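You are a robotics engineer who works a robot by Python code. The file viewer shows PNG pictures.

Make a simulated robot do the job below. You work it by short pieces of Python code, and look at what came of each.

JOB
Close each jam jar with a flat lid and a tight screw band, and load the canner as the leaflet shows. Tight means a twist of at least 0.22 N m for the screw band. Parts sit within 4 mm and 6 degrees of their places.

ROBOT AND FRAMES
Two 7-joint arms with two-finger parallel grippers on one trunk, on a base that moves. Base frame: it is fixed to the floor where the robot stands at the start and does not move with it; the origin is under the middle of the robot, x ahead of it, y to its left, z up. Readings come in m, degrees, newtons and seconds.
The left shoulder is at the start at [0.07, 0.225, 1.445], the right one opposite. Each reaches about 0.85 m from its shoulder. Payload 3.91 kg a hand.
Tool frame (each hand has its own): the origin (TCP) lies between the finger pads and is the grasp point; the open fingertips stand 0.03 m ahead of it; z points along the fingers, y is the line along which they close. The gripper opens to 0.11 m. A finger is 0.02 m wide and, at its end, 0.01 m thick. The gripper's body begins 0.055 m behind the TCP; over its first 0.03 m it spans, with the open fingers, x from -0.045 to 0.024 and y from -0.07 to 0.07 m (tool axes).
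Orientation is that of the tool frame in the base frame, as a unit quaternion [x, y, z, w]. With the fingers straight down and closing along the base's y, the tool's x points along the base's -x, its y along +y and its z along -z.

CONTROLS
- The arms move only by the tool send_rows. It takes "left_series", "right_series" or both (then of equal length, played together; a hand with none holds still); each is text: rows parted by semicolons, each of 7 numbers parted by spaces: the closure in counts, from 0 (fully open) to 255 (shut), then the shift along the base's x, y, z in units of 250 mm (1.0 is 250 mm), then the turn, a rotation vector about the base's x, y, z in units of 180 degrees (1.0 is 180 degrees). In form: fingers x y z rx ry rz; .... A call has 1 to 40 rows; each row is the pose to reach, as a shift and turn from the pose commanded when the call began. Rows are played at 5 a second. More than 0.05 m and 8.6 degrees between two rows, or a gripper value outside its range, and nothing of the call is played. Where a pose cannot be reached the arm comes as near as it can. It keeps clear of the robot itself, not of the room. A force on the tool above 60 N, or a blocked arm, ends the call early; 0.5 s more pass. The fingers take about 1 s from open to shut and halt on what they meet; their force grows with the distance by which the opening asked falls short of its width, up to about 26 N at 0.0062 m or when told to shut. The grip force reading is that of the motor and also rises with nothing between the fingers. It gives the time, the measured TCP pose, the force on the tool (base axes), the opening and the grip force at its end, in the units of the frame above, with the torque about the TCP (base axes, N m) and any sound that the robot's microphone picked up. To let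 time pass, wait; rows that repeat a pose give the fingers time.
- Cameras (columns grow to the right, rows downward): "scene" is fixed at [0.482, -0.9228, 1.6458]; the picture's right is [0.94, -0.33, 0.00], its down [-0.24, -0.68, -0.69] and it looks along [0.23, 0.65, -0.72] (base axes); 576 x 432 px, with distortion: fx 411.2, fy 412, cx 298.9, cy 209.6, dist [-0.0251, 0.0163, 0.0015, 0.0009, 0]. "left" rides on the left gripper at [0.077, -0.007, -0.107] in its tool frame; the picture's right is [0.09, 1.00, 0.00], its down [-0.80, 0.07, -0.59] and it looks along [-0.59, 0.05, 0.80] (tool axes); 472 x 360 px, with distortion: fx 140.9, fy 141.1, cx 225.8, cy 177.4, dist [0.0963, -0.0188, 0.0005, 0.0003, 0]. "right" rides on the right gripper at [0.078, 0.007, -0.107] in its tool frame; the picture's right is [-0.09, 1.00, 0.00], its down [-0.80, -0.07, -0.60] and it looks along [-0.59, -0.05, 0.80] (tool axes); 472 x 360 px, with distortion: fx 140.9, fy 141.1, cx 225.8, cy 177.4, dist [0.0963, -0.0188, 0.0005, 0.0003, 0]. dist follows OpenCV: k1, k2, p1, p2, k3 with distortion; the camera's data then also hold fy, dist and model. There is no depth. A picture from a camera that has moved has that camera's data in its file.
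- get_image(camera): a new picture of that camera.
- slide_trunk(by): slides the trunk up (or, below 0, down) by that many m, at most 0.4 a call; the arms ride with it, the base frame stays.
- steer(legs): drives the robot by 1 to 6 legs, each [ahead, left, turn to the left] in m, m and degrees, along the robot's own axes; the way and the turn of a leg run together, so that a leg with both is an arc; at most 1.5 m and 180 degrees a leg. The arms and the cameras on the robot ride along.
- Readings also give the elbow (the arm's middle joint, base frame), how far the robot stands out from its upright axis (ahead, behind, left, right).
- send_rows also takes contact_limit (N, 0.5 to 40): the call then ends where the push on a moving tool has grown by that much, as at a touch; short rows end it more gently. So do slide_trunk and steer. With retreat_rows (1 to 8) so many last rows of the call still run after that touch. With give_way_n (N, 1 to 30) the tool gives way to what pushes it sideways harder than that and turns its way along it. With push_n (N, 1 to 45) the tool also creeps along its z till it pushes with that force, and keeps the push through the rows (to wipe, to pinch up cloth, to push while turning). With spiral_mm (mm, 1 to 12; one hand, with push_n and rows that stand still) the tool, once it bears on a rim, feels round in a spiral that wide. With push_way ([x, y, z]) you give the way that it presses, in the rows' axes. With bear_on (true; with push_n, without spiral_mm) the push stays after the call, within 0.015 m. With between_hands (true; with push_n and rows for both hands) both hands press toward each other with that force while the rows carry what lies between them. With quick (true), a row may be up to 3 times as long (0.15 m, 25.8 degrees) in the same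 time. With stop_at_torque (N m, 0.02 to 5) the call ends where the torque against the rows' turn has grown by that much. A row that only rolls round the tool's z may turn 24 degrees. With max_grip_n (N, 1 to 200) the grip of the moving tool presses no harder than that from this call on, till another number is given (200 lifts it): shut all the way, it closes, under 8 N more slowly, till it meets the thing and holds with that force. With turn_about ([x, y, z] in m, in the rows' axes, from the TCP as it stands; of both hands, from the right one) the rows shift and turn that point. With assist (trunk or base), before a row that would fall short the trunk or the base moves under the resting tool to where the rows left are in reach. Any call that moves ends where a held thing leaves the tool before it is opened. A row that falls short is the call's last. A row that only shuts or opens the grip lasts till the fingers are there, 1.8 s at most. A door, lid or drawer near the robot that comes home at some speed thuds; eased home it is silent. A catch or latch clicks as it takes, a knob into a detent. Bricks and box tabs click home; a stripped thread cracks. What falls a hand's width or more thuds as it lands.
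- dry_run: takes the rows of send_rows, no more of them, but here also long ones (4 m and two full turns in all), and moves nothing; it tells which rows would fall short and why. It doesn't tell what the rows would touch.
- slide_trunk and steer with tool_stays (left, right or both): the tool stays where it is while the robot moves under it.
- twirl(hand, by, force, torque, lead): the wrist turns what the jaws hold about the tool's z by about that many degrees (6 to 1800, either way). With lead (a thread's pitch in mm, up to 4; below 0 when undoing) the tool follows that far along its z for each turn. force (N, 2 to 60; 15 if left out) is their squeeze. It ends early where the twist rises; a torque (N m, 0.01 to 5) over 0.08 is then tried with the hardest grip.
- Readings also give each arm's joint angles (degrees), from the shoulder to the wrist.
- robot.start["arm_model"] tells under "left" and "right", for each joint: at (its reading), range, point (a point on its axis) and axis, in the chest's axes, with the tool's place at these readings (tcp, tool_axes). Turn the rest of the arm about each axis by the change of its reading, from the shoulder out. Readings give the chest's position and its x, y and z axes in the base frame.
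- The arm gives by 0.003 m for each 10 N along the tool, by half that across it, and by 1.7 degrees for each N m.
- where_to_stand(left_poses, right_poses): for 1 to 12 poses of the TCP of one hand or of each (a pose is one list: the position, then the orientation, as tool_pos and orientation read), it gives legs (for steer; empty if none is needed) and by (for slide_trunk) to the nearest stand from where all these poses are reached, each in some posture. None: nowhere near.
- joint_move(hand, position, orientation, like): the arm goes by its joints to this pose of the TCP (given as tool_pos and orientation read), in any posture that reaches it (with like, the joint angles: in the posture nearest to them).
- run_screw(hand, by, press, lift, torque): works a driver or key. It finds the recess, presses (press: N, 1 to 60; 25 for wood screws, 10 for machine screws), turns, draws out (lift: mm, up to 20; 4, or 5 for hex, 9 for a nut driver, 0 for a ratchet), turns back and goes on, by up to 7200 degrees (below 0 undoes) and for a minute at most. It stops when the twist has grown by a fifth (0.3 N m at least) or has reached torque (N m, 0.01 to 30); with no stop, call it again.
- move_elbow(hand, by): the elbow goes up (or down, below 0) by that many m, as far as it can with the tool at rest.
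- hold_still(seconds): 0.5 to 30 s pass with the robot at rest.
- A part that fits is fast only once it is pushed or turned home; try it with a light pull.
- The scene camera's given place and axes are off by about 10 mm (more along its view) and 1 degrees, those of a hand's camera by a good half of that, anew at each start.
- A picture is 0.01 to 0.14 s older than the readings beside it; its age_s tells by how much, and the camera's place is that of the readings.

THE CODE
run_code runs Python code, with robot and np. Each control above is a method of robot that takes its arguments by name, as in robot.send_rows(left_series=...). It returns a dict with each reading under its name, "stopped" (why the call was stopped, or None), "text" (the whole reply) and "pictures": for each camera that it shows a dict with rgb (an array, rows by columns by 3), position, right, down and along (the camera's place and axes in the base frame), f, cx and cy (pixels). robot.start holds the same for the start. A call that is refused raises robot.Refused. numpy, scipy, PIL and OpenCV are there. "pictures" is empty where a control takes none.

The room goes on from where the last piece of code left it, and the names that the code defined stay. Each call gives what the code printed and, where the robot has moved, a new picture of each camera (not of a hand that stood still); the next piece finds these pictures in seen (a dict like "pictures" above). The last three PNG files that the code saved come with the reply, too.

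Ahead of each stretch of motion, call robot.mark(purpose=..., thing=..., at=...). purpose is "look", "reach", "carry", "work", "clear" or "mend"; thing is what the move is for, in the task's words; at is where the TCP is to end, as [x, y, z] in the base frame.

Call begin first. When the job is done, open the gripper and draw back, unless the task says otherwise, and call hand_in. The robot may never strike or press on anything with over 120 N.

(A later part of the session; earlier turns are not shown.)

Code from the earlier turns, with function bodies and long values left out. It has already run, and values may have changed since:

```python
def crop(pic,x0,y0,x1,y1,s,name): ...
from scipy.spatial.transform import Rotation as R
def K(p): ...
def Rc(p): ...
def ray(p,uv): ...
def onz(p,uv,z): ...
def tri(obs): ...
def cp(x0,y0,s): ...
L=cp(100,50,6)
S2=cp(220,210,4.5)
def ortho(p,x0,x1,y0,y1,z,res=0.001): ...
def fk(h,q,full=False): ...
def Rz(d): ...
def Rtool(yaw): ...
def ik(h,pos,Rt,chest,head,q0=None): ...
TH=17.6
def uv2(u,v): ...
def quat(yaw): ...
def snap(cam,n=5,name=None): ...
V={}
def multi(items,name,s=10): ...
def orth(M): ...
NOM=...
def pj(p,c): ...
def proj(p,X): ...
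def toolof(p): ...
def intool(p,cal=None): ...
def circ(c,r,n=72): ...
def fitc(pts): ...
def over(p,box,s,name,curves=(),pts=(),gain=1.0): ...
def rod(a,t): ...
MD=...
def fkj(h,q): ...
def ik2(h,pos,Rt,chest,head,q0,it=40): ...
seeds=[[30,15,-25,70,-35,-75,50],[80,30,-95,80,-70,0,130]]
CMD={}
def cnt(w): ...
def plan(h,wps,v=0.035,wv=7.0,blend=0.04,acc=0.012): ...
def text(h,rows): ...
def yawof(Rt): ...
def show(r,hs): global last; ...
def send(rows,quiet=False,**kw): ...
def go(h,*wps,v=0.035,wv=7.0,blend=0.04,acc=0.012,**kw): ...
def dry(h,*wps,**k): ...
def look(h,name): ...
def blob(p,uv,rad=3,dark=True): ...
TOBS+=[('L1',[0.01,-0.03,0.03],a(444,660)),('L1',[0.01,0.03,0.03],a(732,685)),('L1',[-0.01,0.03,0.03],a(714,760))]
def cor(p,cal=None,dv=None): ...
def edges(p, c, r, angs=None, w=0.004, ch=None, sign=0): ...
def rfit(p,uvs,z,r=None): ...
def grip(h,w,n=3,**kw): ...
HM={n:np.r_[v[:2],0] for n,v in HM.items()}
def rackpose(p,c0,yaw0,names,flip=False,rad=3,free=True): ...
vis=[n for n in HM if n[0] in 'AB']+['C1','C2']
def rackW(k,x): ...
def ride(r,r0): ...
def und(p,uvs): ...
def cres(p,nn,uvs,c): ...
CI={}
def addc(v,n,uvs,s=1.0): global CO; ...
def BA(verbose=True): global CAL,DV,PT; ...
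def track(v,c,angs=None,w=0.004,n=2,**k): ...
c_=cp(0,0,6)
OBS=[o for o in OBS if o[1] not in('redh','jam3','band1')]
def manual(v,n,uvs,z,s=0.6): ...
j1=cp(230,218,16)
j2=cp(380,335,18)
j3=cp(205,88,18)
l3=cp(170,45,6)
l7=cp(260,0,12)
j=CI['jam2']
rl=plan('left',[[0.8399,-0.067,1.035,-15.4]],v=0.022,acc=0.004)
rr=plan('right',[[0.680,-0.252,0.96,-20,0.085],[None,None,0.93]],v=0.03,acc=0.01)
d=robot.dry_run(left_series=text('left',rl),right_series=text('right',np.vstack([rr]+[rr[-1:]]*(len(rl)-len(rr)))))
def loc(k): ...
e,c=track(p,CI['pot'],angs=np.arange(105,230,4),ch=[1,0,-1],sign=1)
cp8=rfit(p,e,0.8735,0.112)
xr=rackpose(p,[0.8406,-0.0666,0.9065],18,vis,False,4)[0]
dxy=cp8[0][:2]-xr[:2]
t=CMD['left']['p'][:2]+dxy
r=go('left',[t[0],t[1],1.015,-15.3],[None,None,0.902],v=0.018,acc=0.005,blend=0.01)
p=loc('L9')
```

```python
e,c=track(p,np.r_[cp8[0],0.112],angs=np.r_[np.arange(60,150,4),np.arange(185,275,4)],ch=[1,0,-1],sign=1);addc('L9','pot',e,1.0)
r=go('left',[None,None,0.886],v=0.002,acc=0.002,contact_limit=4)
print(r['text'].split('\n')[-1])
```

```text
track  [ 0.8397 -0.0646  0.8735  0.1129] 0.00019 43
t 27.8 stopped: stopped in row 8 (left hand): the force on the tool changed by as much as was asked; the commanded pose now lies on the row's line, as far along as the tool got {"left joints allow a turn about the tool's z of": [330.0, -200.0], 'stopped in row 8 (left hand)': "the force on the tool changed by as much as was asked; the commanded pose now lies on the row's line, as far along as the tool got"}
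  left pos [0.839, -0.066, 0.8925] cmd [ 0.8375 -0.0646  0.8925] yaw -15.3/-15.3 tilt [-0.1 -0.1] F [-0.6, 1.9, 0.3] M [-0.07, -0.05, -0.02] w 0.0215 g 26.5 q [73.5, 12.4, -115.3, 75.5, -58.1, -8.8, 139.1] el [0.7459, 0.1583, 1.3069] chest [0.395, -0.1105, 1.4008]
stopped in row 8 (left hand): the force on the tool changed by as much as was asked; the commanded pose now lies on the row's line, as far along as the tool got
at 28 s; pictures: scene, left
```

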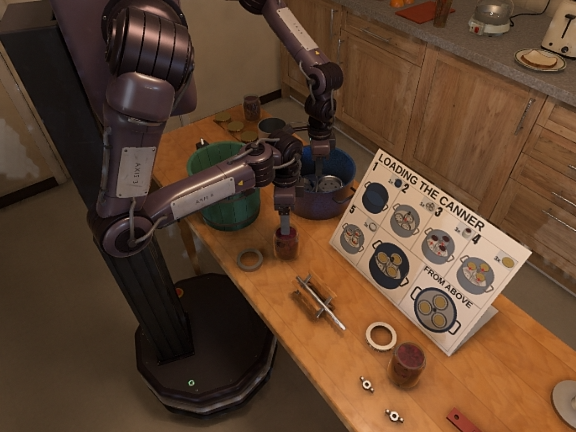

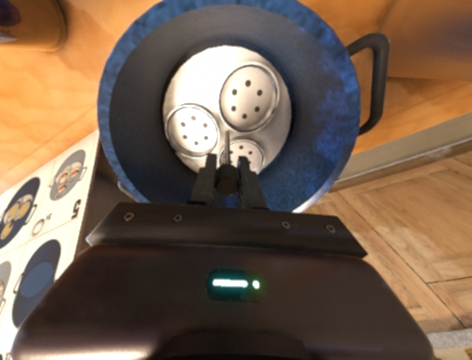

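```python
robot.mark(purpose='clear',thing='canner rack',at=[0.8375,-0.0646,0.98])
grip('left',0.05,1)
look('left','L10');p=cor('L10');print(rackpose(p,[0.8406,-0.0666,0.763],18,vis,False,4)[0]);track(p,CI['pot'],angs=np.r_[np.arange(60,140,4),np.arange(195,275,4)],ch=[1,0,-1],sign=1)
dry('left',[None,None,0.99],[0.80,0.2,0.99,-10,0.085],[0.762,0.4355,0.98],[None,None,0.93])
robot.mark(purpose='reach',thing='jam jar (far left)',at=[0.762,0.435,0.859])
r=go('left',[None,None,0.99],[0.80,0.2,0.99,-10,0.085],[0.762,0.4355,0.98],[None,None,0.93])
look('left','L11');look('right','R3');snap('scene',name='S4')
def jarc(j,z0=0.754): return [circ([j[0],j[1],z0+0.0845],0.027),circ([j[0],j[1],z0+0.092],0.031),circ([j[0],j[1],z0],0.034),circ([j[0],j[1],z0+0.068],0.035)]
over(cor('L11'),(175,80,285,180),10,'a.png',curves=jarc(CI['jam3']));over(cor('R3'),(175,80,285,180),10,'b.png',curves=jarc(CI['jam1']))
```

```text
t 28.8 stopped: None {'left_mean force': [0.32, -0.21, -0.39], 'right_mean force': [-0.07, -0.32, 0.08], "left joints allow a turn about the tool's z of": [330.0, -200.0]}
  left pos [0.8392, -0.0661, 0.8929] cmd [ 0.8375 -0.0646  0.8925] yaw -15.3/-15.3 tilt [-0.1 -0.1] F [0.0, 0.2, 0.1] M [-0.02, 0.0, -0.01] w 0.0503 g 0.0 q [73.6, 12.4, -115.3, 75.5, -58.2, -8.7, 139.1] el [0.7459, 0.1583, 1.3069] chest [0.3949, -0.1106, 1.4008]
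L10 tool by cam [ 0.8398 -0.0639  0.8926] yaw -15.46 tilt [-0.06 -0.1 ]
[ 0.8404 -0.0641  0.7636  0.0325  0.476  17.7832]
track  [ 0.8425 -0.0638  0.8735  0.1137] 0.00014 39
21 every row is in reach
t 34.1 stopped: None {"left joints allow a turn about the tool's z of": [260.0, -90.0]}
  left pos [0.7642, 0.4357, 0.9306] cmd [0.762  0.4355 0.93  ] yaw -9.6/-10.0 tilt [-0.1 -0.2] F [0.1, -0.9, 0.1] M [0.01, -0.01, -0.02] w 0.083 g 0.0 q [83.6, 77.2, -125.0, 78.8, -49.0, 6.0, 84.8] el [0.5472, 0.4036, 1.3777] chest [0.3944, -0.1069, 1.4019]
L11 tool by cam [0.7642 0.4346 0.9298] yaw -9.79 tilt [-0.08 -0.16]
R3 tool by cam [ 0.6805 -0.2539  0.9307] yaw -19.95 tilt [-0.15 -0.36]
at 34 s; pictures: scene, left, a.png, b.png
```

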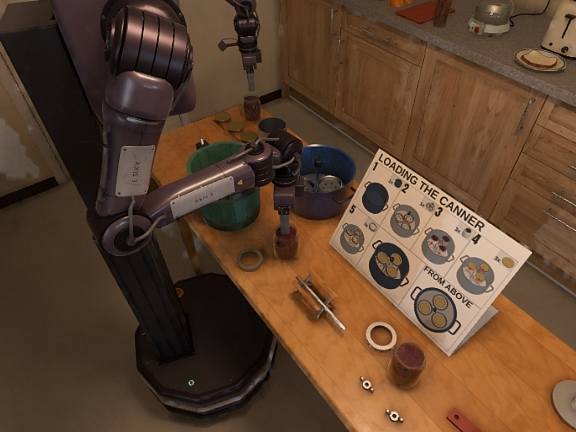

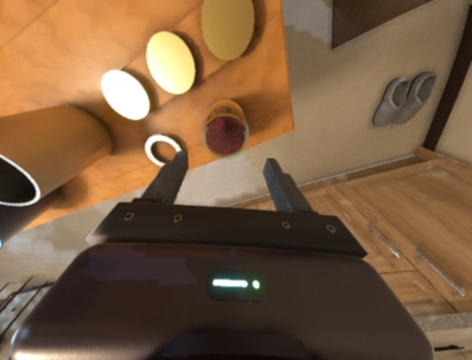

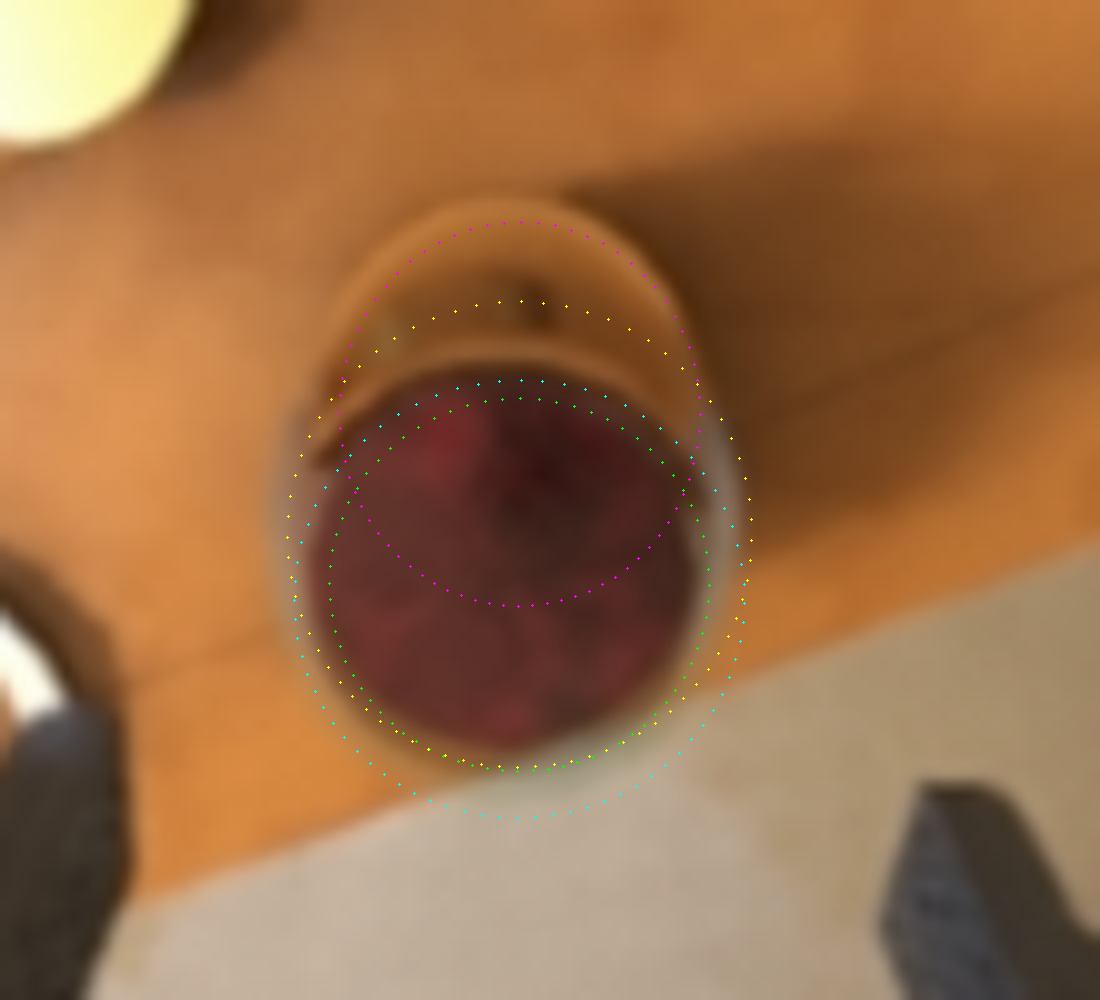

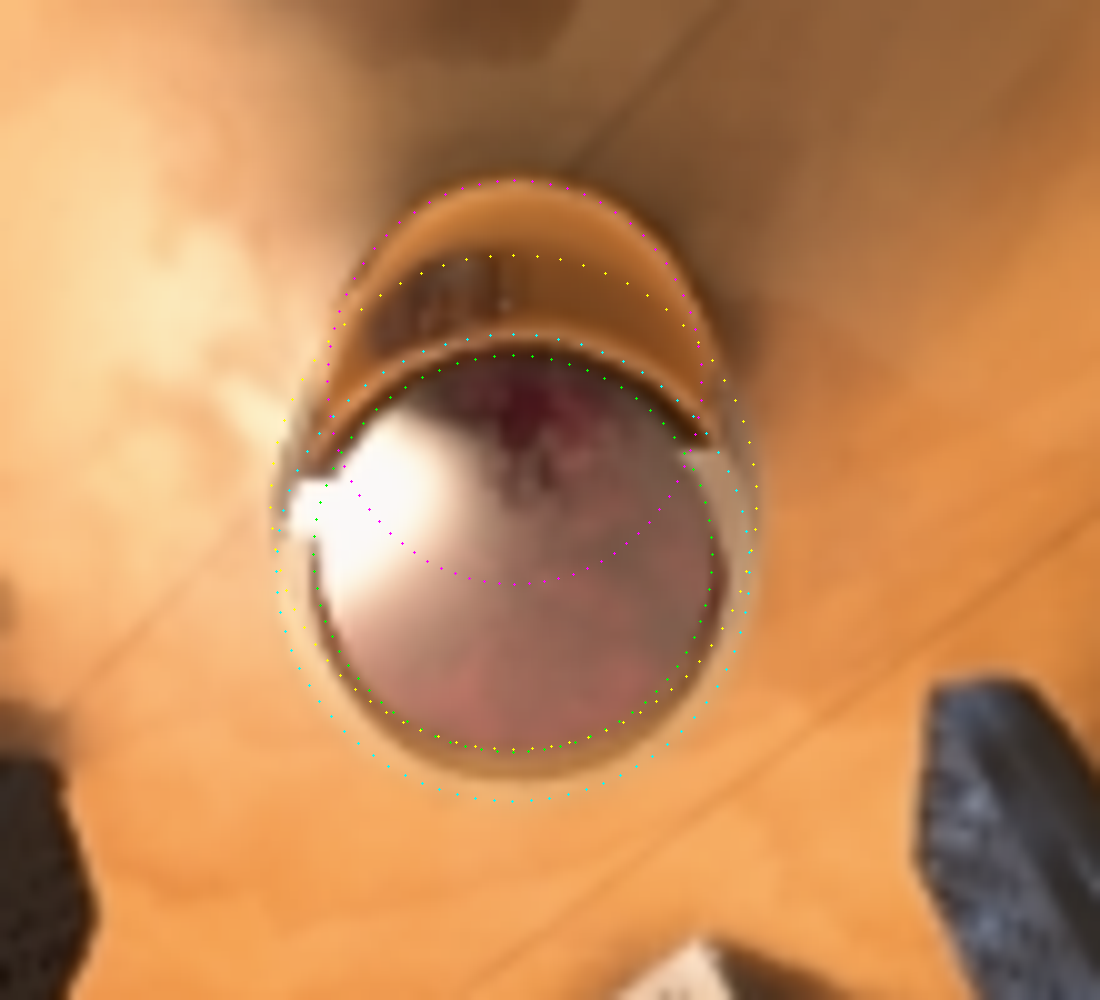

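```python
a=cp(175,80,10)
OBS=[o for o in OBS if not o[1].startswith('lid')]
for n in ('lid1','lid2','lid3'):
    CI[n]=np.r_[PT[n],0.031]
    for v in ('L0','L3','L11','S0'):
        ang=np.arange(0,360,15)
        if v=='L11' and n=='lid3': ang=np.arange(-80,80,10)
        if v=='S0': ang=np.arange(-20,190,15)
        e,c=track(v,CI[n],angs=ang,ch=[-0.6,1,0],sign=-1,w=0.005);addc(v,n,e,1.2 if v in('S0','L11') else 0.8)
e,c=track('L11',[0.7595,0.4325,0.8385,0.027],angs=np.arange(-110,100,10),ch=[0,1,0],sign=1);addc('L11','jam3',e,0.8)
e,c=track('R3',CI['jam1'],angs=np.arange(-70,70,10),ch=[-.3,0,1],sign=-1)
e,c=track('R3',CI['b1i'],angs=np.arange(0,360,15),ch=[0,0,1],sign=1);addc('R3','b1i',e,0.8)
xr,er,uv=rackpose(cor('L10'),[0.8406,-0.0646,0.763],18,vis,False,4)
OBS+=[('L10','p'+n,tuple(u),0.2) for n,u in zip(vis,uv) if n in('B2','B3','C1','C2')]
OBS+=[('R3','lfbl',a(702,936),.5),('L8','lfbl',cp(130,10,6)(84,588),.5),('L9','lfbl',cp(40,0,3.4)(224,428),.5)]
TOBS+=[('R3',[0.01,0.0425,0.03],a(930,683)),('R3',[-0.01,0.0425,0.03],a(912,862)),('R3',[0.01,-0.0425,0.03],a(54,755)),('R3',[-0.01,-0.0425,0.03],a(103,918)),('L11',[0.01,0.0415,0.03],a(920,780)),('L11',[-0.01,0.0415,0.03],a(876,932)),('L11',[-0.01,-0.0415,0.03],a(136,872))]
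BA(False)
xr=rackpose(cor('L10'),[0.8406,-0.0646,0.763],18,vis,False,4)[0];print(xr)
def holesW(x): return {n:x[:3]+R.from_euler('xyz',x[3:],degrees=True).as_matrix()@HM[n] for n in HM}
over(cor('S4'),(275,135,365,215),13,'a.png',curves=[circ(CI['pot'][:3],CI['pot'][3])],pts=holesW(xr).values(),gain=1.3)
```

```text
track L0 [0.7105 0.2861 0.7784 0.0322] 0.00038 24
track L3 [0.7096 0.2861 0.7784 0.0319] 0.00023 24
track L11 [0.7096 0.2853 0.7784 0.0318] 0.00022 24
track S0 [0.71   0.2887 0.7784 0.0303] 0.00039 7
track L0 [0.6794 0.3653 0.7777 0.0321] 0.00029 22
track L3 [0.6783 0.3654 0.7777 0.0316] 0.00029 23
track L11 [0.6778 0.3646 0.7777 0.0318] 0.00015 23
track S0 [0.6798 0.3718 0.7777 0.029 ] 0.0003 11
track L0 [0.6482 0.4454 0.7762 0.0314] 0.00036 23
track L3 [0.6471 0.4456 0.7762 0.0307] 0.00045 21
track L11 [0.6451 0.4445 0.7762 0.0323] 0.00016 16
track S0 [0.6432 0.4467 0.7762 0.0311] 0.00031 11
track L11 [0.7628 0.4318 0.8385 0.0277] 0.0002 17
track R3 [ 0.6854 -0.2522  0.8384  0.0245] 0.00036 10
track R3 [ 0.5759 -0.2489  0.7709  0.0258] 0.0001 24
scene [0.52 0.04 0.09] [  1.6   3.9 -19.2] sd [0.18 0.18 0.14] [3.8 3.7 3.4]
left [ 0.21  0.04 -0.07] [-0.8 -2.3  2.4] sd [0.18 0.15 0.12] [0.5 0.5 0.6]
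right [-0.06  0.23  0.08] [ 1.3 -1.7 12.5] sd [0.2  0.18 0.13] [0.6 0.6 0.6]
rms 0.3737273901327034 {'L0': [-0.2, -0.8, -0.1], 'L1': [0.2, 0.7, 0.2], 'L10': [0.0, 0.0, 0.0], 'L11': [-0.4, 0.2, -0.5], 'L3': [0.2, -0.1, 0.4], 'L7': [0.0, 0.4, 0.4], 'L8': [-0.1, -0.6, 0.0], 'L9': [0.2, -1.3, -1.2], 'R0': [0.2, 0.2, 0.3], 'R1': [-0.1, 1.2, 0.6], 'R3': [-0.4, 0.2, -0.1]}
b1i [ 0.5757 -0.2486  0.7718  0.0256] [0.9 0.9 1.5 0.2] [('S0', 0.11), ('R0', 0.22), ('R3', 0.08)]
b2i [ 0.8095 -0.5663  0.7702  0.0255] [1.5 1.8 1.9 0.3] [('R1', 0.13), ('S0', 0.12)]
b3i [0.8078 0.3051 0.7695 0.0254] [1.4 1.  1.5 0.3] [('L7', 0.1), ('L3', 0.14), ('L0', 0.18)]
jam1 [ 0.6806 -0.2507  0.8387  0.0271] [0.9 1.  1.7 0.3] [('R1', 0.16), ('S0', 0.3)]
jam2 [ 0.8199 -0.6555  0.8396  0.0254] [1.6 2.1 2.  0.5] [('R1', 0.29), ('S0', 0.37)]
jam3 [0.7621 0.4321 0.8405 0.0265] [1.4 0.9 1.8 0.4] [('L3', 1.31), ('S0', 0.41), ('L11', 0.29)]
lid1 [0.7092 0.2866 0.7798 0.0316] [1.1 0.9 1.5 0.3] [('L0', 0.13), ('L3', 0.07), ('L11', 0.21), ('S0', 0.25)]
lid2 [0.6776 0.3655 0.7798 0.0315] [1.1 0.9 1.5 0.3] [('L0', 0.11), ('L3', 0.1), ('L11', 0.14), ('S0', 0.28)]
lid3 [0.646  0.4446 0.7793 0.031 ] [1.1 1.  1.7 0.3] [('L0', 0.14), ('L3', 0.19), ('L11', 0.24), ('S0', 0.31)]
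pot [ 0.8408 -0.0655  0.8745  0.1118] [0.8 0.7 1.1 0.4] [('R1', 0.15), ('L7', 0.18), ('S0', 0.14), ('L8', 0.1), ('L9', 0.26)]
[ 0.8404 -0.064   0.7633  0.1036  0.483  17.8457]
at 34 s; pictures: a.png
```

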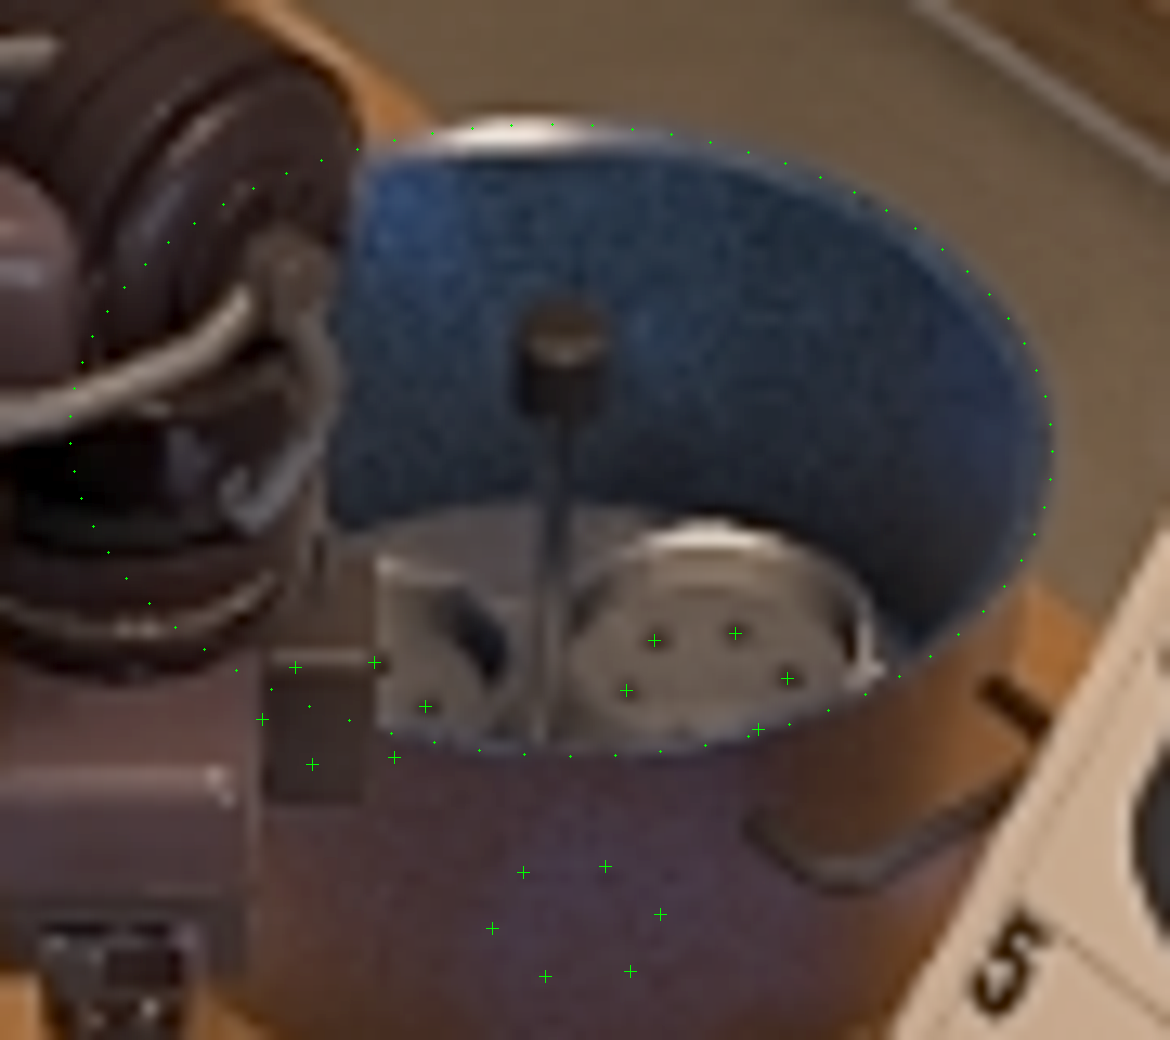

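```python
RC=np.array([0.8405,-0.0652]);RY=17.9
pk={k:RC+0.0521*Rz(RY+a_)[:2,0] for k,a_ in (('F',0),('L',120),('R',240))};print(pk)
a=cp(175,80,10);p=loc('R3')
e,c=track(p,[0.680,-0.2495,0.846,0.028],angs=np.arange(-100,70,8),ch=[1,1,1],sign=1,w=0.002)
e2,c2=track(p,[0.680,-0.2495,0.754,0.034],angs=np.arange(130,210,8),ch=[1,0,0],sign=-1,w=0.003);print(rfit(p,e2,0.754,0.0345))
print(fitc([onz(p,a(*u),0.846) for u in [(308,560),(335,680),(420,757),(520,780),(620,755),(700,670),(729,560)]]))
over(p,(175,80,285,180),10,'a.png',curves=jarc(c))
```

```text
{'F': array([ 0.8901, -0.0492]), 'L': array([ 0.8018, -0.0303]), 'R': array([ 0.8296, -0.1161])}
track  [ 0.6805 -0.2494  0.846   0.0273] 0.00014 22
track  [ 0.6777 -0.248   0.754   0.0316] 0.00014 10
(array([ 0.6807, -0.249 ,  0.754 ]), 0.0345, 0.00018, 10)
(array([ 0.6798, -0.2494]), np.float64(0.027575884492619662), np.float64(0.00020000105213786453))
at 34 s; pictures: a.png
```

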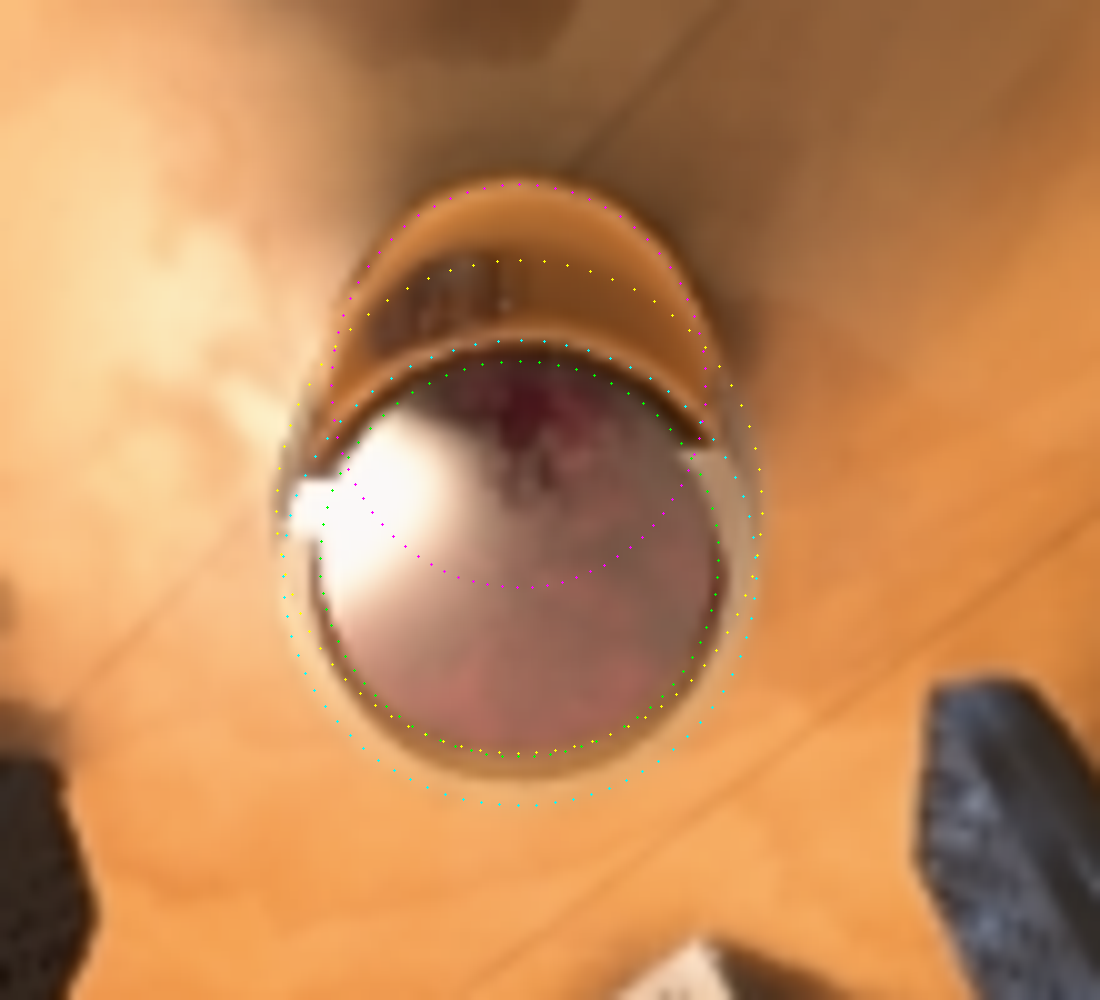

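```python
robot.mark(purpose='reach',thing='jam jar (near)',at=[0.680,-0.2494,0.861])
r=go('right',[0.680,-0.2494,0.90],[None,None,0.861,None,0.08],v=0.02,acc=0.008,blend=0.015)
r=grip('right',0.0,2)
look('right','R4');p=loc('R4')
over(p,(150,70,300,215),8,'a.png',curves=jarc([0.680,-0.2494]))
snap('scene',name='S5');over(cor('S5'),(260,205,315,270),16,'b.png',gain=1.4)
```

```text
t 36.2 stopped: None {"right joints allow a turn about the tool's z of": [160.0, -330.0]}
  right pos [0.6803, -0.2502, 0.8611] cmd [ 0.68   -0.2494  0.861 ] yaw -19.9/-20.0 tilt [-0.4 -0.4] F [-0.8, -0.1, -0.6] M [0.02, 0.01, 0.02] w 0.081 g 0.1 q [-25.2, 10.2, -18.4, 108.5, -5.3, -81.7, 45.9] el [0.3501, -0.3802, 1.1259] chest [0.3944, -0.1069, 1.4019]
t 37.6 stopped: None {'left_mean force': [-0.13, -0.05, 0.09], 'right_mean force': [-0.49, 0.11, 0.81], "right joints allow a turn about the tool's z of": [160.0, -330.0]}
  right pos [0.6803, -0.2506, 0.8611] cmd [ 0.68   -0.2494  0.861 ] yaw -19.8/-20.0 tilt [-0.1  0. ] F [-1.9, 0.0, 1.7] M [0.07, 0.0, -0.01] w 0.0624 g 26.5 q [-25.5, 9.5, -17.6, 108.6, -5.7, -81.5, 45.3] el [0.3472, -0.3751, 1.1239] chest [0.394, -0.1069, 1.4019]
R4 tool by cam [ 0.68   -0.2513  0.8612] yaw -19.91 tilt [-0.21 -0.07]
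at 38 s; pictures: scene, right, a.png, b.png
```

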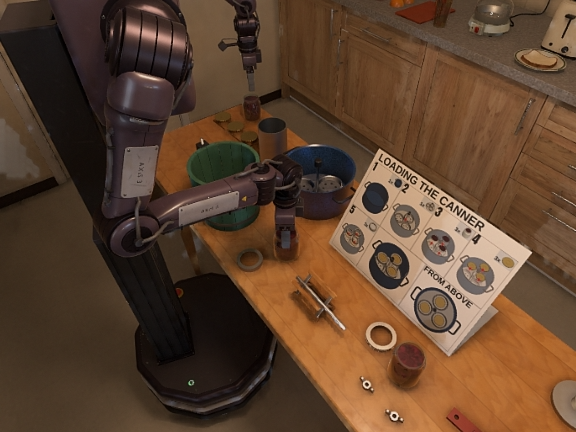

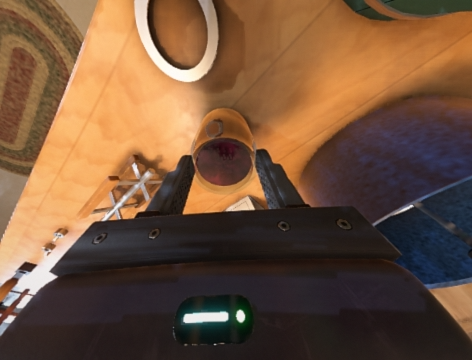

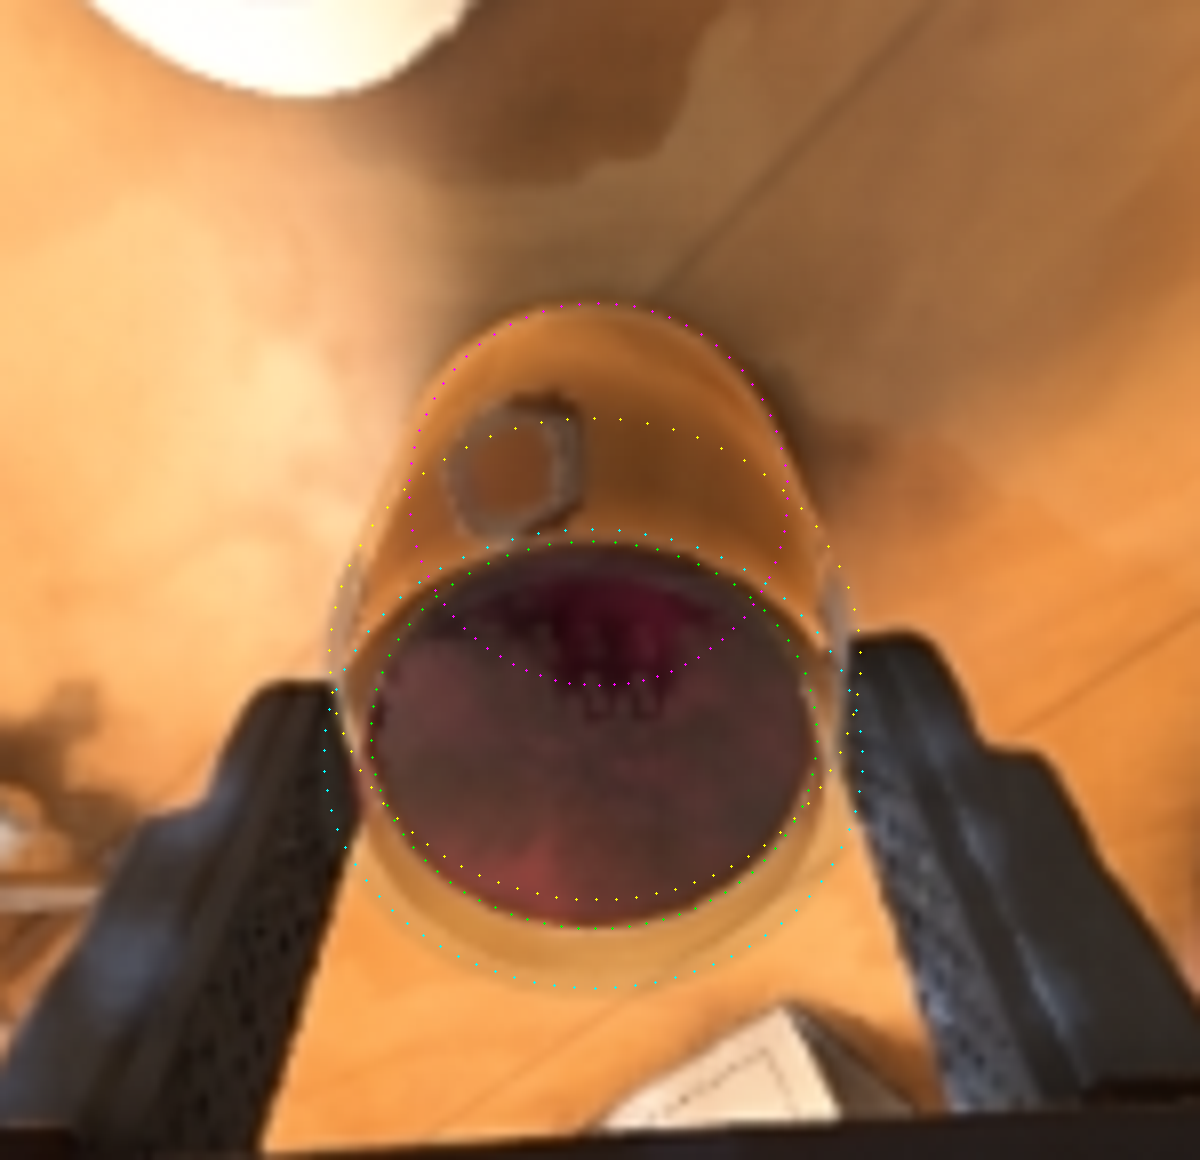

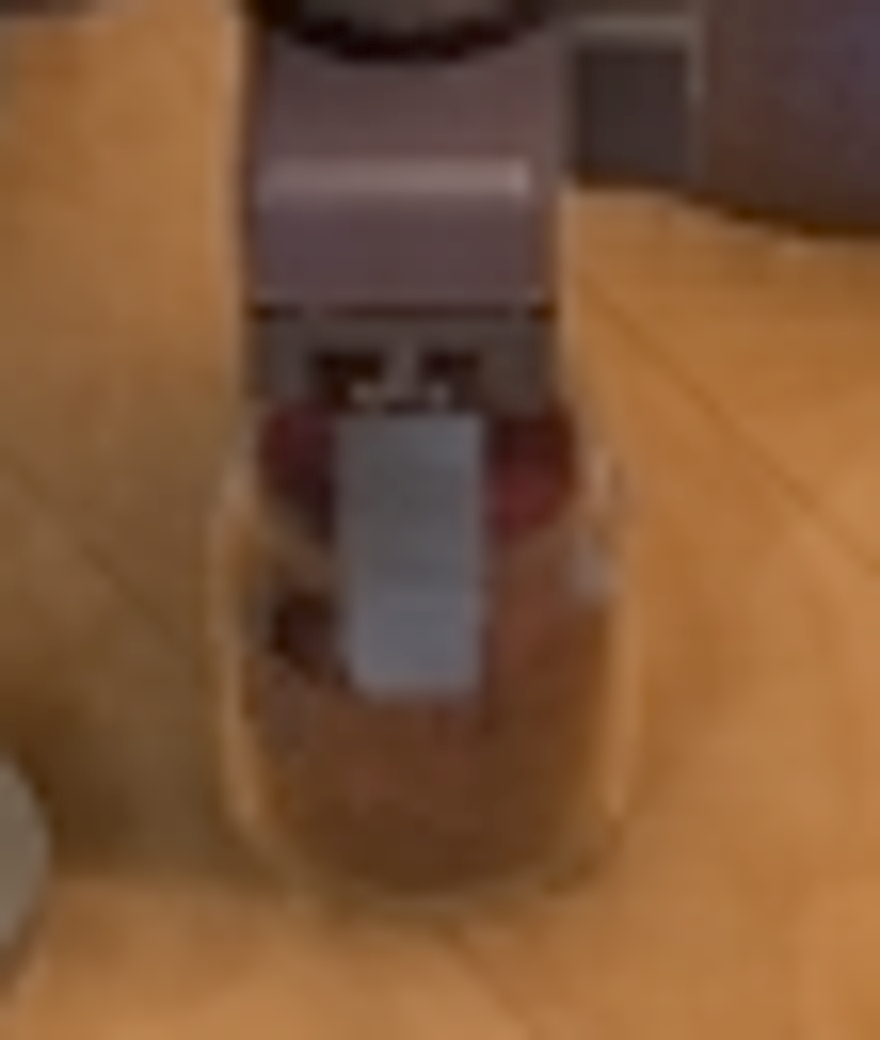

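```python
W=[[None,None,1.015],[0.76,-0.10,1.018],[pk['L'][0]-0.0005,pk['L'][1]+0.0015,1.018],[None,None,0.897]]
d=dry('right',*W,v=0.025,acc=0.003)
if 'every row is in reach' in d['text']:
    robot.mark(purpose='carry',thing='jam jar (near)',at=[*pk['L'],0.87])
    r=go('right',*W,v=0.025,acc=0.003,blend=0.03)
    look('right','R5');p=loc('R5');c=CMD['right']['p']
    over(p,(110,30,340,215),5.5,'a.png',curves=jarc(c,c[2]-0.107)+[circ([*pk['L'],0.777],0.04)],pts=holesW(np.r_[RC,0.763,0,0,RY]).values())
```

```text
28 right hand would fall short: row 20, 21, 22, 23, 24, 25, 26, 27, 28 (row 20: the arm would meet the robot's body; short by 0.012 m and 0.0 degrees; another posture of the arm reaches the last pose; with assist the robot looks for a place from which the rows are in reach)
at 38 s; pictures: scene
```

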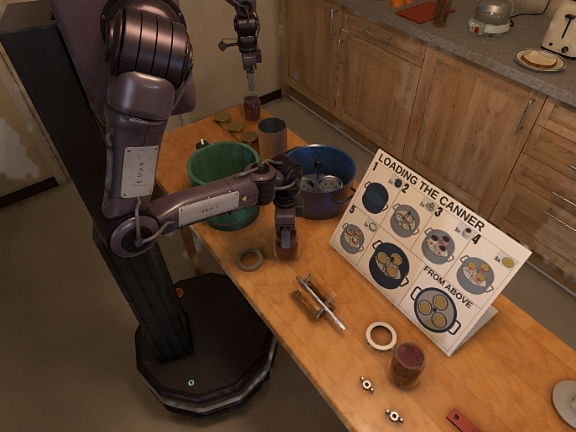

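```python
for k,y,z in [('L',-20,1.0),('L',-40,1.0),('L',0,1.0),('F',0,1.0),('F',18,1.018),('R',50,1.0),('R',-70,1.0)]:
    print(k,y,z);dry('right',[None,None,z],[*pk[k],z,y],[None,None,0.868],v=0.03,acc=0.01)
```

```text
L -20 1.0
19 right hand would fall short: row 14, 15, 16, 17, 18, 19 (row 14: the arm would meet the robot's body; short by 0.018 m and 0.0 degrees; another posture of the arm reaches the last pose; with assist the robot looks for a place from which the rows are in reach)
L -40 1.0
19 right hand would fall short: row 14, 15, 16, 17, 18, 19 (row 14: the arm would meet the robot's body; short by 0.017 m and 1.0 degrees; another posture of the arm reaches the last pose; with assist the robot looks for a place from which the rows are in reach)
L 0 1.0
19 right hand would fall short: row 14, 15, 16, 17, 18, 19 (row 14: the arm would meet the robot's body; short by 0.018 m and 1.0 degrees; another posture of the arm reaches the last pose; with assist the robot looks for a place from which the rows are in reach)
F 0 1.0
21 right hand would fall short: row 14, 15, 16, 17, 18, 19, 20, 21 (row 14: the arm would meet the robot's body; short by 0.009 m and 1.0 degrees; another posture of the arm reaches the last pose; with assist the robot looks for a place from which the rows are in reach)
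F 18 1.018
22 right hand would fall short: row 13, 14, 15, 16, 17, 18, 19, 20, 21, 22 (row 13: the arm would meet the robot's body; short by 0.009 m and 1.0 degrees; another posture of the arm reaches the last pose; with assist the robot looks for a place from which the rows are in reach)
R 50 1.0
21 right hand would fall short: row 9, 10, 11, 12, 13, 14, 15, 16, 17, 18, 19, 20, 21 (row 9: the arm would meet the robot's body; short by 0.007 m and 3.0 degrees; another posture of the arm reaches the last pose; with assist the robot looks for a place from which the rows are in reach)
R -70 1.0
18 every row is in reach
at 38 s; pictures: scene
```

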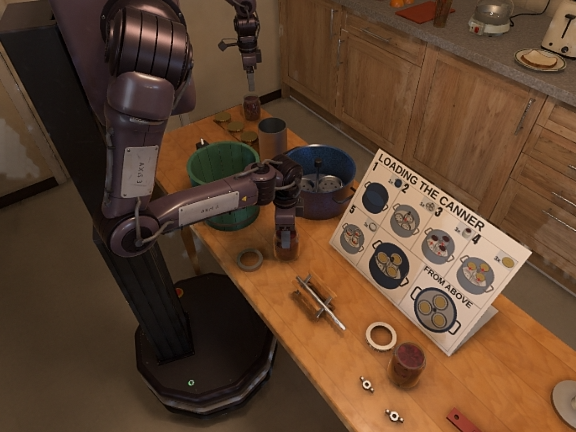

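```python
def manifold(h,pos,yaw,chest,head=0,q0=None,step=12,n=16):
    m=MD[h];rg=m['rg'];Rb=Rz(head);p=Rb.T@(np.array(pos)-chest);Rl=Rb.T@Rtool(yaw)
    def fix(q):
        for k in range(25):
            a,b,pts,J=fkj(h,q);e=np.r_[p-a,R.from_matrix(Rl@b.T).as_rotvec()]
            if np.linalg.norm(e)<1e-5: break
            dq=np.linalg.pinv(J)@e;q=q+np.degrees(dq*min(1,0.3/np.abs(dq).max()))
        return q,J,pts
    if q0 is None: q0=min([ik2(h,pos,Rtool(yaw),chest,head,s) for s in seeds],key=lambda r:round(r[1]))[0]
    out=[]
    for sg in (-1,1):
        q,J,pts=fix(np.array(q0,float));nv=np.linalg.svd(J)[2][-1];nv*=sg*np.sign(-nv[2]);l=[]
        for i in range(n):
            if i or sg>0: l.append((q,Rb@pts[3]+chest,np.min(np.minimum(q-rg[:,0],rg[:,1]-q))))
            if l and l[-1][2]<-25: break
            v=np.linalg.svd(J)[2][-1];nv=v*np.sign(v@nv);q,J,pts=fix(q+step*1.6*nv)
        out=l[::-1] if sg<0 else out+l
    for q,el,mg in out: print('   ',np.round(q).astype(int),np.round(el,2),round(mg))
ch=np.array(last['chest position'])
print('here');manifold('right',CMD['right']['p'],-20,ch,q0=last['right_joint angles'],n=14)
print('L -20');manifold('right',[*pk['L'],0.87],-20,ch,n=12)
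print('L up -20');manifold('right',[*pk['L'],1.0],-20,ch,n=12)
print('L 110');manifold('right',[*pk['L'],0.87],110,ch,q0=[60,-10,-95,45,-67,-25,30],n=6)
print('L up 110');manifold('right',[*pk['L'],1.0],110,ch,q0=[80,0,-105,65,-67,0,50],n=6)
```

```text
here
    [  63   37 -118  105  -51  -31  172] [ 0.68 -0.5   1.28] 0
    [  53   40 -105  104  -56  -36  166] [ 0.65 -0.51  1.25] 6
    [ 42  42 -92 103 -60 -41 161] [ 0.62 -0.52  1.23] 11
    [ 32  42 -78 103 -64 -45 155] [ 0.59 -0.52  1.2 ] 17
    [ 21  41 -65 102 -68 -51 149] [ 0.56 -0.52  1.18] 16
    [ 11  37 -52 101 -71 -56 142] [ 0.52 -0.5   1.16] 13
    [  2  32 -40 101 -73 -63 134] [ 0.49 -0.48  1.14] 11
    [ -5  26 -29 101 -72 -69 124] [ 0.45 -0.46  1.13] 12
    [-11  20 -21 102 -68 -74 112] [ 0.42 -0.43  1.12] 16
    [-16  16 -17 104 -58 -78  99] [ 0.4  -0.41  1.12] 26
    [-19  14 -15 105 -46 -80  85] [ 0.38 -0.4   1.12] 35
    [-22  12 -15 107 -33 -81  72] [ 0.37 -0.39  1.12] 34
    [-24  11 -16 108 -19 -81  59] [ 0.36 -0.38  1.12] 34
    [-25  10 -18 108  -5 -81  46] [ 0.35 -0.38  1.12] 33
    [-25   9 -20 108   9 -81  33] [ 0.35 -0.37  1.12] 32
    [-25   7 -22 107  23 -81  20] [ 0.35 -0.36  1.12] 30
    [-24   5 -24 106  37 -80   7] [ 0.35 -0.35  1.12] 28
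    [-23   1 -24 105  50 -79  -6] [ 0.36 -0.33  1.12] 24
    [-22  -3 -23 103  61 -77 -20] [ 0.36 -0.31  1.12] 20
    [-22 -10 -19 102  69 -73 -34] [ 0.37 -0.28  1.12] 13
    [-22 -19 -12 101  73 -67 -46] [ 0.38 -0.23  1.13] 4
    [-21 -30  -4 101  72 -59 -57] [ 0.39 -0.18  1.15] -7
    [-19 -40   6 102  69 -52 -66] [ 0.41 -0.14  1.18] -17
    [-14 -50  18 103  64 -45 -73] [ 0.43 -0.11  1.2 ] -27
L -20
    [  75  -15 -132   60  -50    5  193] [ 0.73 -0.24  1.32] -21
    [  69  -11 -122   58  -57   -3  184] [ 0.73 -0.26  1.29] -12
    [  64   -9 -110   55  -62  -13  175] [ 0.72 -0.27  1.27] -3
    [ 58  -7 -98  53 -67 -23 168] [ 0.71 -0.28  1.24] 4
    [ 51  -5 -87  52 -69 -34 160] [ 0.69 -0.29  1.22] 12
    [ 45  -5 -75  52 -70 -45 152] [ 0.67 -0.29  1.2 ] 14
    [ 39  -5 -63  52 -69 -56 143] [ 0.65 -0.29  1.18] 15
    [ 33  -6 -53  54 -65 -65 133] [ 0.63 -0.29  1.16] 17
    [ 27  -7 -46  57 -59 -73 122] [ 0.61 -0.28  1.14] 16
    [ 22  -8 -41  61 -48 -78 109] [ 0.58 -0.28  1.13] 15
    [ 18  -8 -39  64 -36 -81  96] [ 0.57 -0.28  1.13] 15
    [ 15  -9 -39  66 -23 -83  83] [ 0.55 -0.28  1.12] 14
    [ 13 -10 -40  67  -9 -84  70] [ 0.54 -0.27  1.12] 13
    [ 12 -11 -41  68   5 -84  57] [ 0.53 -0.26  1.12] 12
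    [ 11 -13 -41  67  19 -83  44] [ 0.53 -0.25  1.12] 10
    [ 11 -16 -41  65  33 -82  31] [ 0.53 -0.24  1.12] 7
    [ 11 -19 -39  62  45 -79  18] [ 0.53 -0.22  1.13] 4
    [ 11 -24 -35  58  56 -75   5] [ 0.53 -0.2   1.14] -1
    [ 11 -29 -28  55  64 -68  -7] [ 0.53 -0.18  1.15] -6
    [ 12 -35 -18  53  68 -59 -17] [ 0.53 -0.15  1.17] -12
    [ 13 -41  -6  52  70 -49 -26] [ 0.53 -0.13  1.19] -18
    [ 15 -47   7  52  70 -39 -33] [ 0.53 -0.12  1.21] -24
    [ 18 -52  20  53  68 -29 -40] [ 0.54 -0.1   1.23] -29
L up -20
    [  19  -47   21   64 -107 -143  127] [ 0.54 -0.12  1.21] -28
    [  16  -41    9   67 -100 -133  126] [ 0.54 -0.14  1.19] -18
    [  14  -35   -2   71  -91 -123  123] [ 0.54 -0.16  1.17] -12
    [  13  -29  -10   75  -80 -116  117] [ 0.54 -0.18  1.15] -6
    [  12  -24  -17   79  -67 -111  108] [ 0.53 -0.2   1.14] -1
    [  11  -20  -23   83  -52 -108   98] [ 0.53 -0.22  1.13] 3
    [  10  -17  -28   85  -38 -106   88] [ 0.53 -0.24  1.13] 6
    [  11  -14  -33   87  -23 -105   78] [ 0.53 -0.25  1.12] 9
    [  12  -12  -38   88   -8 -104   67] [ 0.53 -0.26  1.12] 11
    [  13  -10  -43   88    7 -104   57] [ 0.54 -0.27  1.12] 11
    [  15   -9  -47   87   22 -105   46] [ 0.55 -0.27  1.12] 10
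    [  18   -8  -52   85   37 -106   36] [ 0.56 -0.28  1.13] 9
    [  22   -8  -57   83   52 -108   25] [ 0.58 -0.28  1.13] 7
    [  26   -8  -62   79   66 -111   15] [ 0.6  -0.28  1.14] 4
    [  31   -8  -67   75   80 -116    6] [ 0.62 -0.27  1.15] -1
    [  37   -8  -75   71   91 -123    0] [ 0.64 -0.27  1.17] -8
    [  43   -7  -84   67  101 -133   -3] [ 0.66 -0.28  1.19] -18
    [  50   -8  -94   63  108 -145   -4] [ 0.69 -0.27  1.21] -30
L 110
    [ 25  -7 -44  58 -55 -75 -12] [ 0.6  -0.28  1.14] 16
    [ 31  -6 -51  55 -64 -68   0] [ 0.62 -0.29  1.15] 17
    [ 37  -5 -60  53 -68 -59  10] [ 0.65 -0.29  1.17] 16
    [ 43  -5 -71  52 -70 -48  19] [ 0.67 -0.29  1.19] 14
    [ 49  -5 -83  52 -70 -37  27] [ 0.69 -0.29  1.21] 14
    [ 56  -6 -95  53 -68 -26  35] [ 0.7  -0.28  1.23] 16
    [  62   -8 -106   55  -64  -16   43] [ 0.72 -0.27  1.26] 15
    [  68  -10 -118   57  -59   -6   51] [ 0.73 -0.26  1.28] 13
    [  73  -14 -129   59  -52    2   60] [ 0.73 -0.25  1.31] 9
    [  78  -18 -139   62  -44   10   69] [ 0.73 -0.23  1.33] 5
    [  83  -23 -149   64  -35   15   79] [ 0.73 -0.21  1.35] -2
L up 110
    [  44  -10  -51   63 -109  -61   46] [ 0.67 -0.27  1.2 ] -25
    [  49   -6  -61   66 -101  -49   47] [ 0.69 -0.29  1.22] -17
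    [ 56  -3 -72  69 -95 -38  48] [ 0.71 -0.3   1.24] -11
    [ 64  -1 -84  72 -88 -27  51] [ 0.73 -0.31  1.27] -4
    [ 72  -1 -94  74 -81 -16  55] [ 0.74 -0.31  1.31] 3
    [  80   -3 -105   77  -74   -6   60] [ 0.75 -0.3   1.35] 10
    [  88   -6 -115   79  -65    3   66] [ 0.76 -0.29  1.38] 17
    [  95  -10 -125   82  -55   10   73] [ 0.75 -0.27  1.42] 13
    [ 102  -15 -133   84  -45   16   81] [ 0.74 -0.25  1.45] 8
    [ 108  -20 -141   86  -33   21   89] [ 0.73 -0.22  1.48] 3
    [ 114  -26 -149   87  -20   24   97] [ 0.71 -0.19  1.49] -3
at 38 s; pictures: none, as the robot has not moved
```

```python
s0=cor('S0');s5=cor('S5')
print('edge',[(Rz(-TH)@onz(s0,u,0.754))[:2] for u in [(137,154),(349,428),(240,288)]])
for z in (0.2,0.24,0.28): print(z,[onz(s0,(u/4,190+v/4),z)[:2] for u,v in [(318,510),(313,680),(160,725)]],[onz(s5,u,z)[:2]-[0.39,-0.111] for u in [(187,318),(191,355)]], onz(s0,(280/4,190+797/4),z)[:2],onz(s5,(191.5,382.5),z)[:2]-[0.39,-0.111])
over(s5,(40,0,300,432),3,'a.png',gain=1.8)
for c in ([0.395,-0.05,1.40],[0.395,-0.05,1.37]):
  c=np.array(c);print(c)
  for n,h,p,y in [('jar2','right',[0.82,-0.6555,0.861],0),('jar2','right',[0.82,-0.6555,0.861],-50),('band2','right',[0.8095,-0.566,0.786],0),('band1','right',[0.576,-0.249,0.786],0),('L','right',[*pk['L'],0.87],-20),('F','right',[*pk['F'],0.87],0),('R','right',[*pk['R'],0.87],50),('lR','left',[*pk['R'],0.88],-80),('lRup','left',[*pk['R'],0.95],-80),('lid3','left',[0.646,0.4446,0.8],-72),('lid1','left',[0.709,0.287,0.8],-72),('lid1up','left',[0.709,0.287,0.95],-72),('lL','left',[*pk['L'],1.0],-30)]:
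    rs=[ik2(h,p,Rtool(y),c,0,s) for s in seeds]
    print('  %-7s'%n,' | '.join('%s e%.0f m%.0f z%.2f'%(np.round(q).astype(int),e,mg,el[2]) for q,e,mg,el in rs))
```

```text
edge [array([0.4059, 0.2373]), array([ 0.412 , -0.8871]), array([ 0.4092, -0.4667])]
0.2 [array([-0.0728,  0.1324]), array([-0.0732, -0.0514]), array([-0.2035, -0.0506])] [array([-0.0577,  0.1011]), array([-0.0667, -0.0568])] [-0.098  -0.1543] [-0.081  -0.1587]
0.24 [array([-0.0577,  0.103 ]), array([-0.058 , -0.0758]), array([-0.1848, -0.0749])] [array([-0.0537,  0.0756]), array([-0.0625, -0.078 ])] [-0.0822 -0.1758] [-0.0764 -0.1771]
0.28 [array([-0.0426,  0.0736]), array([-0.0429, -0.1001]), array([-0.1661, -0.0993])] [array([-0.0497,  0.0501]), array([-0.0582, -0.0992])] [-0.0664 -0.1973] [-0.0717 -0.1954]
[ 0.395 -0.05   1.4  ]
  jar2    [ 26  39  20  28 -49 -60   7] e0 m26 z1.20 | [  57   50 -106   28  -49   23   79] e0 m26 z1.28
  jar2    [ 23  34  31  35 -39 -68  44] e0 m33 z1.18 | [  55   49 -100   24  -52   21  124] e0 m22 z1.28
  band2   [ 18  33   6  35 -47 -49  22] e0 m33 z1.17 | [  48   47 -100   38  -42   12   89] e0 m36 z1.25
  band1   [-26  39 -34 103 -25 -56  70] e0 m40 z1.18 | [  29   52 -101  103  -29  -44  118] e0 m41 z1.22
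  L       [  9  -4 -33  76 -26 -85  79] e0 m19 z1.11 | [ 47   6 -80  64 -72 -39 158] e0 m12 z1.20
  F       [ 26  -6 -28  55 -37 -78  64] e0 m17 z1.14 | [ 60  -2 -95  42 -65 -17 131] e0 m19 z1.25
  R       [ 12   2 -21  75 -56 -82  26] e0 m25 z1.11 | [  65   17 -107   73  -60  -16   96] e0 m24 z1.27
  lR      [ 27  -7 -40  56 -58 -76  15] e0 m16 z1.15 | [  65   -7 -107   54  -64  -12   71] e0 m16 z1.27
  lRup    [ 16 -14 -25  73 -48 -97  -4] e0 m9 z1.13 | [  78   -4 -112   68  -66   -4   84] e0 m18 z1.33
  lid3    [-23  53  -4  76 -51 -25 -11] e0 m33 z1.23 | [  41   74 -105   80  -26   -3   24] e0 m42 z1.32
  lid1    [ -9  43 -19  85 -55 -44   3] e0 m29 z1.18 | [  48   60 -105   88  -36  -18   40] e0 m42 z1.29
  lid1up  [-12 -16  37 117 -37 -99 -75] e0 m7 z1.11 | [  66   78 -104  115  -57  -19   50] e0 m27 z1.36
  lL      [   2   -7  -24  101  -18 -107   12] e0 m8 z1.11 | [  87   14 -113   95  -67   -5  141] e0 m17 z1.38
[ 0.395 -0.05   1.37 ]
  jar2    [ 23  38  26  36 -56 -66  12] e0 m28 z1.16 | [  61   57 -102   38  -53   17   78] e0 m31 z1.28
  jar2    [ 21  32  36  43 -44 -75  47] e0 m40 z1.14 | [ 58  57 -95  36 -56  14 124] e0 m28 z1.27
  band2   [ 14  32  13  45 -53 -56  25] e0 m31 z1.13 | [ 52  54 -99  49 -45   8  90] e0 m39 z1.25
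  band1   [-30  39 -28 109 -30 -60  72] e0 m35 z1.15 | [  31   55 -101  109  -33  -46  122] e0 m35 z1.21
  L       [  7  -5 -31  81 -25 -91  76] e0 m18 z1.08 | [ 54   7 -86  70 -75 -33 167] e0 m5 z1.19
  F       [ 24  -7 -24  61 -39 -85  64] e0 m16 z1.11 | [ 65   1 -97  50 -68 -14 138] e0 m16 z1.24
  R       [  9  -3 -14  81 -53 -91  18] e0 m20 z1.08 | [  70   18 -109   79  -62  -14  101] e0 m22 z1.27
  lR      [ 23 -10 -31  63 -58 -86  10] e0 m13 z1.11 | [  70   -5 -109   60  -65   -9   77] e0 m18 z1.26
  lRup    [  14  -15  -26   80  -35 -102  -16] e0 m8 z1.10 | [  84   -4 -113   73  -66    0   88] e0 m18 z1.33
  lid3    [-28  54   4  82 -56 -27  -9] e0 m28 z1.21 | [  44   79 -105   87  -29   -5   24] e0 m42 z1.31
  lid1    [-11  45 -15  91 -61 -45   9] e0 m23 z1.15 | [  51   64 -105   95  -40  -20   42] e0 m42 z1.27
  lid1up  [ -14  -15   32  122  -22 -103  -85] e0 m8 z1.08 | [  71   80 -104  119  -62  -18   52] e0 m22 z1.34
  lL      [   4   -6  -27  105   -9 -112    6] e0 m3 z1.08 | [  93   14 -114   99  -67    0  144] e0 m17 z1.38
at 38 s; pictures: a.png
```

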